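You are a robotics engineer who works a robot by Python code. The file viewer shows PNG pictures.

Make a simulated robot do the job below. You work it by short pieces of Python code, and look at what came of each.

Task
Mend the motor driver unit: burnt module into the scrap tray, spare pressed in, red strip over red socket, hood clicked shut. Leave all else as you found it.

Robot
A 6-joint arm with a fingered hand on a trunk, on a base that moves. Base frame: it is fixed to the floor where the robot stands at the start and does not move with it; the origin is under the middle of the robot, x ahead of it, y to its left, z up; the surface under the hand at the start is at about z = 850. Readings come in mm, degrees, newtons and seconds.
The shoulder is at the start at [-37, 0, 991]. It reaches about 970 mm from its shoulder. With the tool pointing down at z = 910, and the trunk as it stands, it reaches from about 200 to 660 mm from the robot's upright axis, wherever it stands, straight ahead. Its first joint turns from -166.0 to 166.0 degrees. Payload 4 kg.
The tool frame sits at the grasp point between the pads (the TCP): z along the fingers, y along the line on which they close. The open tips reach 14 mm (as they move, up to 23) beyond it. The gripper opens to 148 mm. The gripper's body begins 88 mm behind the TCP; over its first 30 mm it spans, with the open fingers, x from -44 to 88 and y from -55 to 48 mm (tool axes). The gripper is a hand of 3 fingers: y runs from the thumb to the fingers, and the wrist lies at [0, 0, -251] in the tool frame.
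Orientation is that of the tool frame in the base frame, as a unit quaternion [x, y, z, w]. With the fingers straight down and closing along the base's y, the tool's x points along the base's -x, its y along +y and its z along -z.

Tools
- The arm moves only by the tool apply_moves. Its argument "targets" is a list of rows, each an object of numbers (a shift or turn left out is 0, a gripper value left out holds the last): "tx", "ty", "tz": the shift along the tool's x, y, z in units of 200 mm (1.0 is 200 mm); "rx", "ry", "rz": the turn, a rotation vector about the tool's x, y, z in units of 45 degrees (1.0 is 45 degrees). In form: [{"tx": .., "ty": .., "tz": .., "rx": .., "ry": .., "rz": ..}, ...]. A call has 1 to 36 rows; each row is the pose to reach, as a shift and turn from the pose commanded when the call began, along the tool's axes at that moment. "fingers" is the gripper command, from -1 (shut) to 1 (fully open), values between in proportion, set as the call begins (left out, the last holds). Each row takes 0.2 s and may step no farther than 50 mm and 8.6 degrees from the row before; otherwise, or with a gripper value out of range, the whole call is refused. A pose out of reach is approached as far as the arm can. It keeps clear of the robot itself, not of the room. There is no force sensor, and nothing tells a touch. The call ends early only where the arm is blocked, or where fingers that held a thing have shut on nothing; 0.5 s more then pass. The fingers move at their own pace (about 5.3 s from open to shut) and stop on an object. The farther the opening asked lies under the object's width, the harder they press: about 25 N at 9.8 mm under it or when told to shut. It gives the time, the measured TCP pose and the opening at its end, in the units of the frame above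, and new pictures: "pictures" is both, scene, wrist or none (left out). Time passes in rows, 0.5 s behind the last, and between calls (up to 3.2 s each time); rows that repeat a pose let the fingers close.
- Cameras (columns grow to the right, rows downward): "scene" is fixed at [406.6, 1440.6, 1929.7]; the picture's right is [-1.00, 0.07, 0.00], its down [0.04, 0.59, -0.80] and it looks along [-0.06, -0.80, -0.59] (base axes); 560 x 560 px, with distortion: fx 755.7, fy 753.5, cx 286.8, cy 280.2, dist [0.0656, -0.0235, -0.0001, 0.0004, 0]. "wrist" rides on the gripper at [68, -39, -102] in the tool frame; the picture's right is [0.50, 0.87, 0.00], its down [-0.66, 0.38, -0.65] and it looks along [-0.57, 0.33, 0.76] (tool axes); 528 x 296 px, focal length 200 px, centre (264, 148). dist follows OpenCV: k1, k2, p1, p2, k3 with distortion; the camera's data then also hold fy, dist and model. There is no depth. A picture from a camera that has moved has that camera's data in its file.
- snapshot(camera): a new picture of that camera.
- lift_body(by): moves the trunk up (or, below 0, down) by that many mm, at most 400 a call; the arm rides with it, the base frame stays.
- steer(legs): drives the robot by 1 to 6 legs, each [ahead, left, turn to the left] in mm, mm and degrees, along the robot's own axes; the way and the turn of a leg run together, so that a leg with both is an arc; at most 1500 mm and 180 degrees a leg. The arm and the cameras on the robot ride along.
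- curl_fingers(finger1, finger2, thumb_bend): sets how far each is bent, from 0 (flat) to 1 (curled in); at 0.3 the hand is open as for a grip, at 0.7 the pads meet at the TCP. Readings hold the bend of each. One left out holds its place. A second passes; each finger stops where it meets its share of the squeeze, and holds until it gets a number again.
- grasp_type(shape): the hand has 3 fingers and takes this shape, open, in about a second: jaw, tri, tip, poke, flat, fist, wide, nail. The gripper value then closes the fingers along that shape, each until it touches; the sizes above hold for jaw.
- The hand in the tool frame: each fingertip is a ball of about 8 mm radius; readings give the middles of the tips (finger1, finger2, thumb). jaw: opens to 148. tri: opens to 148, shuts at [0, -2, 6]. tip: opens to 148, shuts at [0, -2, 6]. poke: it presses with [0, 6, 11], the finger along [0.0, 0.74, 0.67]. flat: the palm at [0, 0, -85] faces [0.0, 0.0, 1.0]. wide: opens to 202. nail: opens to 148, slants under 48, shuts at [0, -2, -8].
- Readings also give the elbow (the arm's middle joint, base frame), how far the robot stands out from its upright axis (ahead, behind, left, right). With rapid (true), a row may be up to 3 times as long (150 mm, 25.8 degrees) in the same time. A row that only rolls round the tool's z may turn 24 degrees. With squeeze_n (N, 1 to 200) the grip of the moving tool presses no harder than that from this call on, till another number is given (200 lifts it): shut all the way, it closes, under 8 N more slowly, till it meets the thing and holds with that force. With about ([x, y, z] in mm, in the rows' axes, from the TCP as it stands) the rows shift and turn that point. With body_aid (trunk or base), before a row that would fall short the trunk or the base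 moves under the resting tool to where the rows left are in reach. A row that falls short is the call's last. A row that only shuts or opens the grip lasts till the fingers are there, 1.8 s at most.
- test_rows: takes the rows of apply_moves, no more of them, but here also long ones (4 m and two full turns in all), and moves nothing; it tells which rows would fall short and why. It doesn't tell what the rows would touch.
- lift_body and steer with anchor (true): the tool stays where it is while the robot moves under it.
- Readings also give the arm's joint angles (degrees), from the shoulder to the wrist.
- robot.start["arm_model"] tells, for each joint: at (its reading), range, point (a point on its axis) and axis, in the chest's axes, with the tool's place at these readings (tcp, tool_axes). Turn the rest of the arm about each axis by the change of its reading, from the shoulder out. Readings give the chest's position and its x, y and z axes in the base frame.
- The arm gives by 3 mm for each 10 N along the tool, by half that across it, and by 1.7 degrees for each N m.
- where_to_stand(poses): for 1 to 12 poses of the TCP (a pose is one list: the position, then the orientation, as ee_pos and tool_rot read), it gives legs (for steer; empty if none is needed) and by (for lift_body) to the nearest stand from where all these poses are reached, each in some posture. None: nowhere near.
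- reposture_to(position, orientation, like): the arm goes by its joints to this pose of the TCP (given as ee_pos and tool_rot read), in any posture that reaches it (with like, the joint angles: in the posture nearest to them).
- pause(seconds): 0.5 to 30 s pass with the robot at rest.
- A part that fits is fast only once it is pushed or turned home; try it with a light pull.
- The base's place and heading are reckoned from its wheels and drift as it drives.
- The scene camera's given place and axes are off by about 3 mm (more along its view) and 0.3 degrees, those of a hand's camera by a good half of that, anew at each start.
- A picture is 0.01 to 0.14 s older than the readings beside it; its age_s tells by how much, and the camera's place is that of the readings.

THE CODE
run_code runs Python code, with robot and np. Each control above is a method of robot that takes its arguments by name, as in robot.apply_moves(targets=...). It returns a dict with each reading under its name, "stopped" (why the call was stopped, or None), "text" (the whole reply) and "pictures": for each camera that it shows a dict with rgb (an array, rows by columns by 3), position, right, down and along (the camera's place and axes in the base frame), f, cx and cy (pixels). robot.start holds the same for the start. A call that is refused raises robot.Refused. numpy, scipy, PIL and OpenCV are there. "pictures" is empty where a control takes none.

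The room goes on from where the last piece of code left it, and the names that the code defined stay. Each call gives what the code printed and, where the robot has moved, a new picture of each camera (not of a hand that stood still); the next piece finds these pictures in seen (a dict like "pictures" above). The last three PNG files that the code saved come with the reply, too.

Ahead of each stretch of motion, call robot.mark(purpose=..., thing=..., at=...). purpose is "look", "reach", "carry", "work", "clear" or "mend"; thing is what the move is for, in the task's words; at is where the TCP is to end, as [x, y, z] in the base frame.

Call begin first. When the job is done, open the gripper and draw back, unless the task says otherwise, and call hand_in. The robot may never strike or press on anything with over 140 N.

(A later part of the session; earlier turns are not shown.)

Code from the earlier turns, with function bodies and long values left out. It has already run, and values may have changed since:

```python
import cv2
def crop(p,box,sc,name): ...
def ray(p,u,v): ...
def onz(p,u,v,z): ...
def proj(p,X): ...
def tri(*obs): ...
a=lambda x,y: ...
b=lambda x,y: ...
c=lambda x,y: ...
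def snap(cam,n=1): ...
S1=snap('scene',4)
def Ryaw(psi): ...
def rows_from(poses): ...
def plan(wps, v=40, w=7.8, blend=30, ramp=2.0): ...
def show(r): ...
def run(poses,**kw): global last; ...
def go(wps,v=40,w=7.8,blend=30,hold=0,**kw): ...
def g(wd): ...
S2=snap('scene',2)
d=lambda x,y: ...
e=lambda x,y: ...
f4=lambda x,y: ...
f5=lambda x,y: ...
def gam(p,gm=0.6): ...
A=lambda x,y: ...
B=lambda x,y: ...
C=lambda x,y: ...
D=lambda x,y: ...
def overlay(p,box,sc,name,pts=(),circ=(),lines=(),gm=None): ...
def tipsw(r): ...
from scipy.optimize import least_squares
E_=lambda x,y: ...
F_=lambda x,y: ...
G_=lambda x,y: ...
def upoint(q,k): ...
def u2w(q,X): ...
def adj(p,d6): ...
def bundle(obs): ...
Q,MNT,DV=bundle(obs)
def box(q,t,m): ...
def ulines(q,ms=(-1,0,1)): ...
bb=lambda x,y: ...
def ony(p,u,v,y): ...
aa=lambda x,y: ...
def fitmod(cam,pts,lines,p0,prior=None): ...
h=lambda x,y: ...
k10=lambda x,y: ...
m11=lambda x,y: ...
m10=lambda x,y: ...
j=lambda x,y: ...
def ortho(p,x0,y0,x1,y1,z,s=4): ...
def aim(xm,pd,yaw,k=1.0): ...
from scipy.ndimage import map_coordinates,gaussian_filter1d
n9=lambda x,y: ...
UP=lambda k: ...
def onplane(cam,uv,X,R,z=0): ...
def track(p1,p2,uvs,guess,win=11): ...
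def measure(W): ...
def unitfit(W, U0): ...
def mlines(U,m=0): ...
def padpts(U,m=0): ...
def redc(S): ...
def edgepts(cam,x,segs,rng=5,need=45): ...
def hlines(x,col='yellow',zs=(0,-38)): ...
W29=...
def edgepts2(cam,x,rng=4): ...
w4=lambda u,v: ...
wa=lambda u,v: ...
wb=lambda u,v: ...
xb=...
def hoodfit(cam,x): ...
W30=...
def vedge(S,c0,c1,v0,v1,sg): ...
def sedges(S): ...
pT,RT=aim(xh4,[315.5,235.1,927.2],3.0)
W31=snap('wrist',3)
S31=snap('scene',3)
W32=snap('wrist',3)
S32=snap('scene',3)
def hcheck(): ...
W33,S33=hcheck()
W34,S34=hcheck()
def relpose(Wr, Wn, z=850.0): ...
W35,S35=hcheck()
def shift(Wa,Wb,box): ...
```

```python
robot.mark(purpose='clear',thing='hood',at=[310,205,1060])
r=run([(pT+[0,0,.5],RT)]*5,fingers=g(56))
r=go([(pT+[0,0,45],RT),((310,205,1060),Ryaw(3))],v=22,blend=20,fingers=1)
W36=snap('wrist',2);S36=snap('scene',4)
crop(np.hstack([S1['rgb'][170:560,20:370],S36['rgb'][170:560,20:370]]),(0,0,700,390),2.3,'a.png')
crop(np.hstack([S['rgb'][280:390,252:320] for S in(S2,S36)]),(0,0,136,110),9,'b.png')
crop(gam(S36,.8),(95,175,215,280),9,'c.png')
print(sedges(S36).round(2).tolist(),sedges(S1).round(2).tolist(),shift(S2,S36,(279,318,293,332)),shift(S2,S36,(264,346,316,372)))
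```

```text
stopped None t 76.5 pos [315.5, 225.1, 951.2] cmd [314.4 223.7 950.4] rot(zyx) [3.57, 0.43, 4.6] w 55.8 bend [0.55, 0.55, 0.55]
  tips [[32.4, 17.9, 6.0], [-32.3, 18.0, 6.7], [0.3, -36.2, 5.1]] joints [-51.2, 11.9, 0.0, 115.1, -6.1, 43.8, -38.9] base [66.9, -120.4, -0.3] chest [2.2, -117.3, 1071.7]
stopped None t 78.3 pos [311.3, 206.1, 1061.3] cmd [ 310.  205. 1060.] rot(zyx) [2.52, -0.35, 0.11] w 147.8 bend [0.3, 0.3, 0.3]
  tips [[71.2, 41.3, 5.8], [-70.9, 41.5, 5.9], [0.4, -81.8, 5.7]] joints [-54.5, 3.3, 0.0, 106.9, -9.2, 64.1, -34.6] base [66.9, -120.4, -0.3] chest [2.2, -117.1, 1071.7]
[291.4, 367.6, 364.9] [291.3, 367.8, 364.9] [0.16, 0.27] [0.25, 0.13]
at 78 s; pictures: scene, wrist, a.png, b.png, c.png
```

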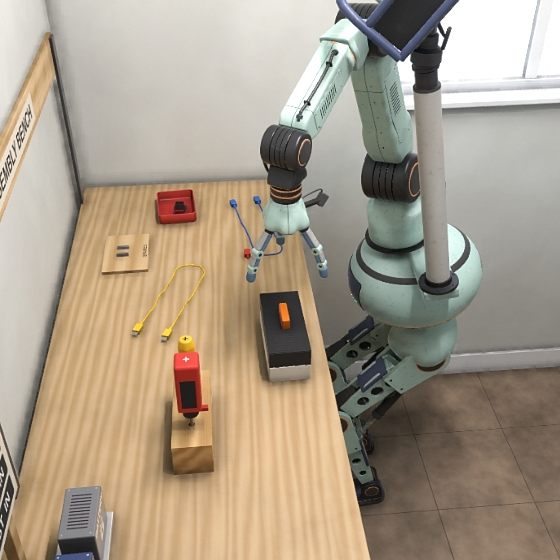

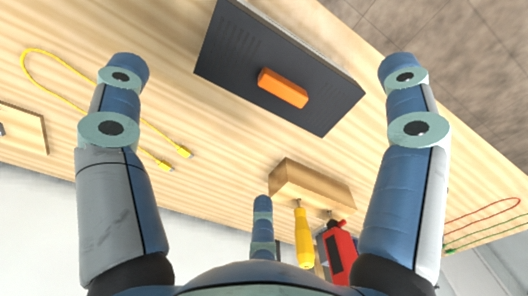

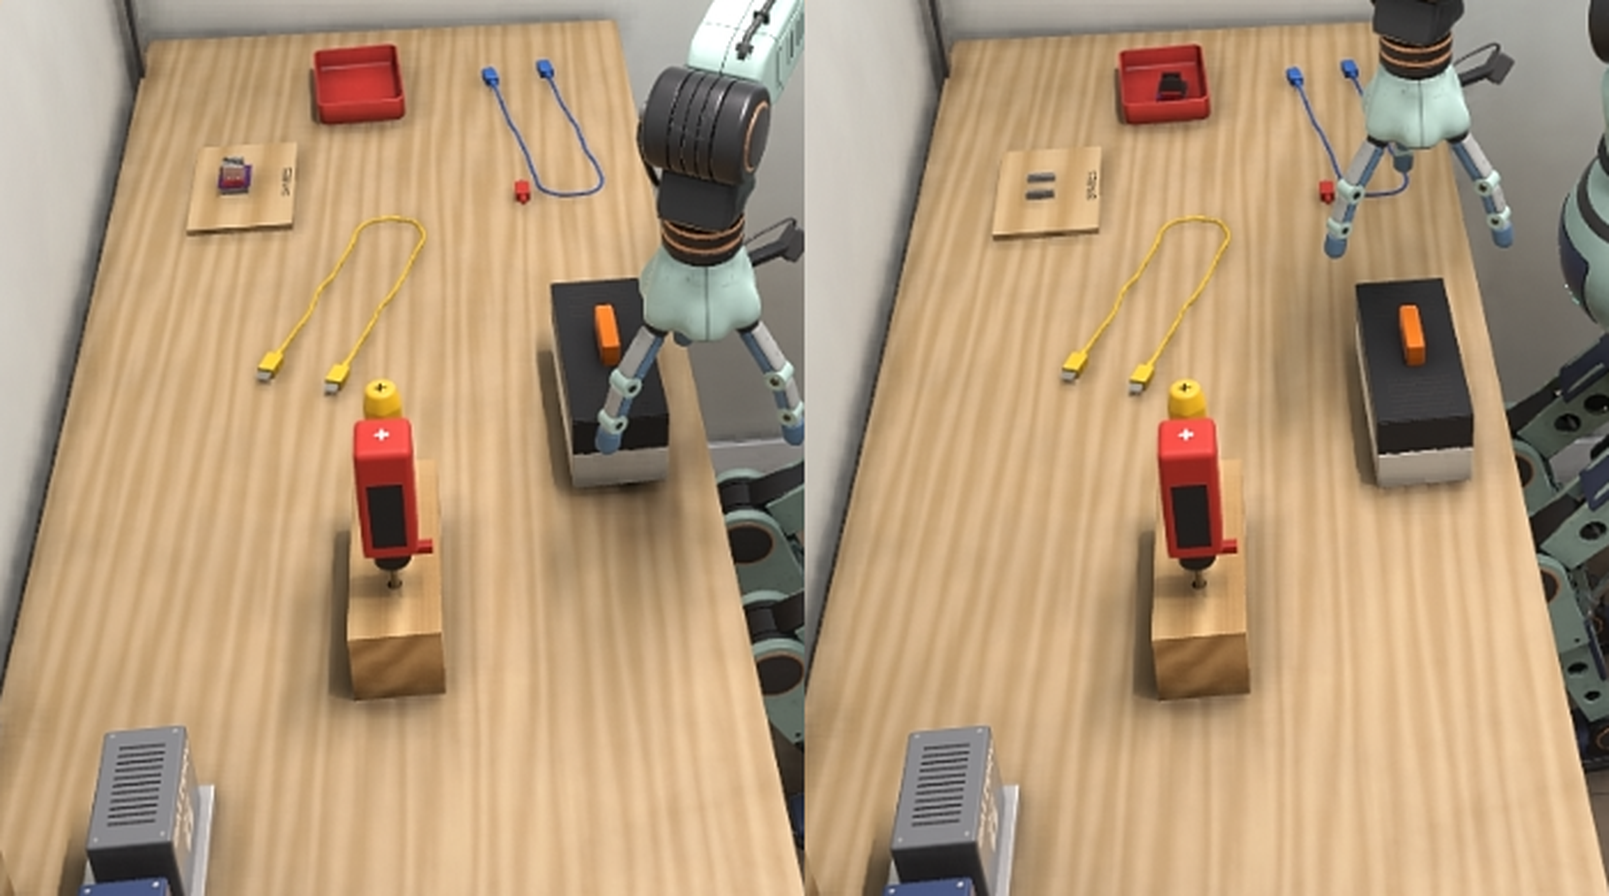

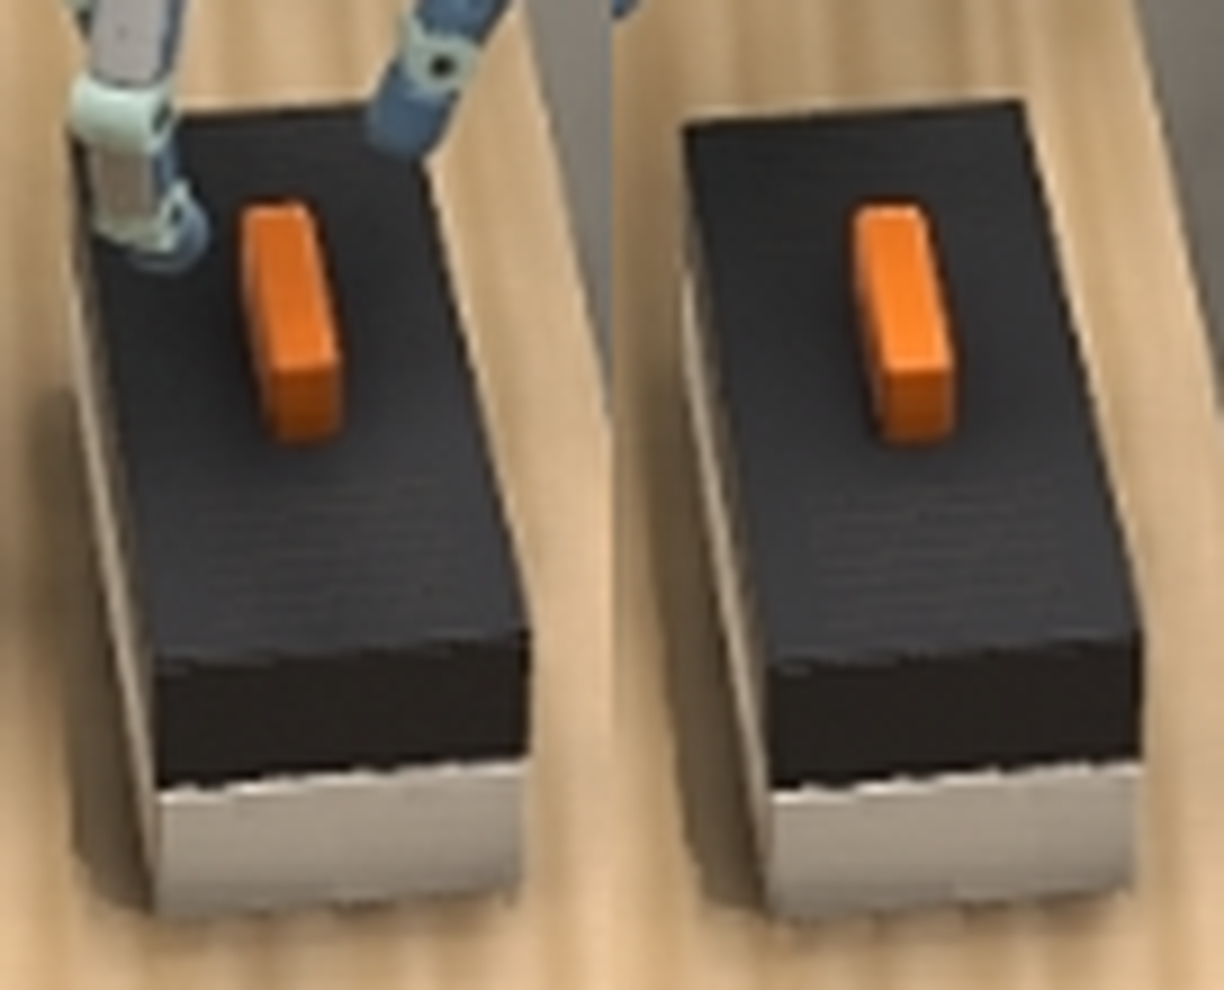

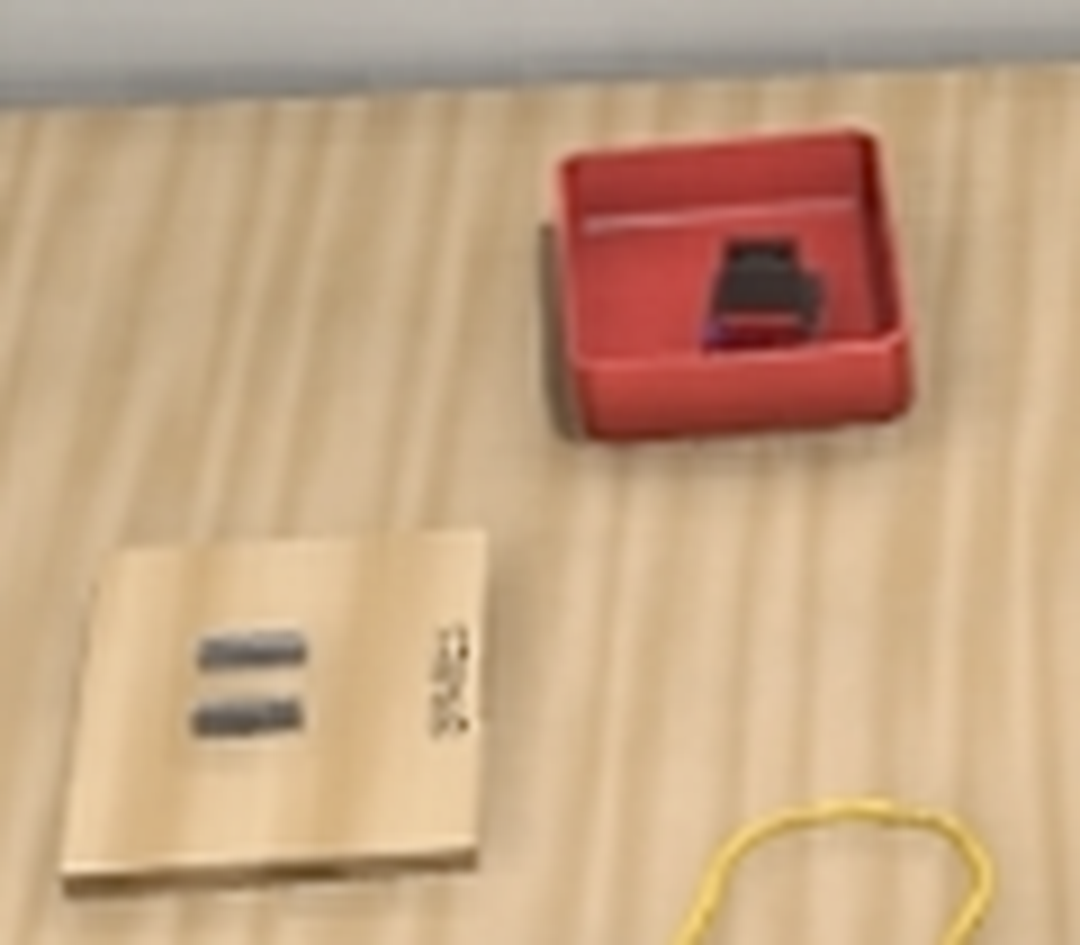

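Request:
hand_in()

```text
Handed in.
```

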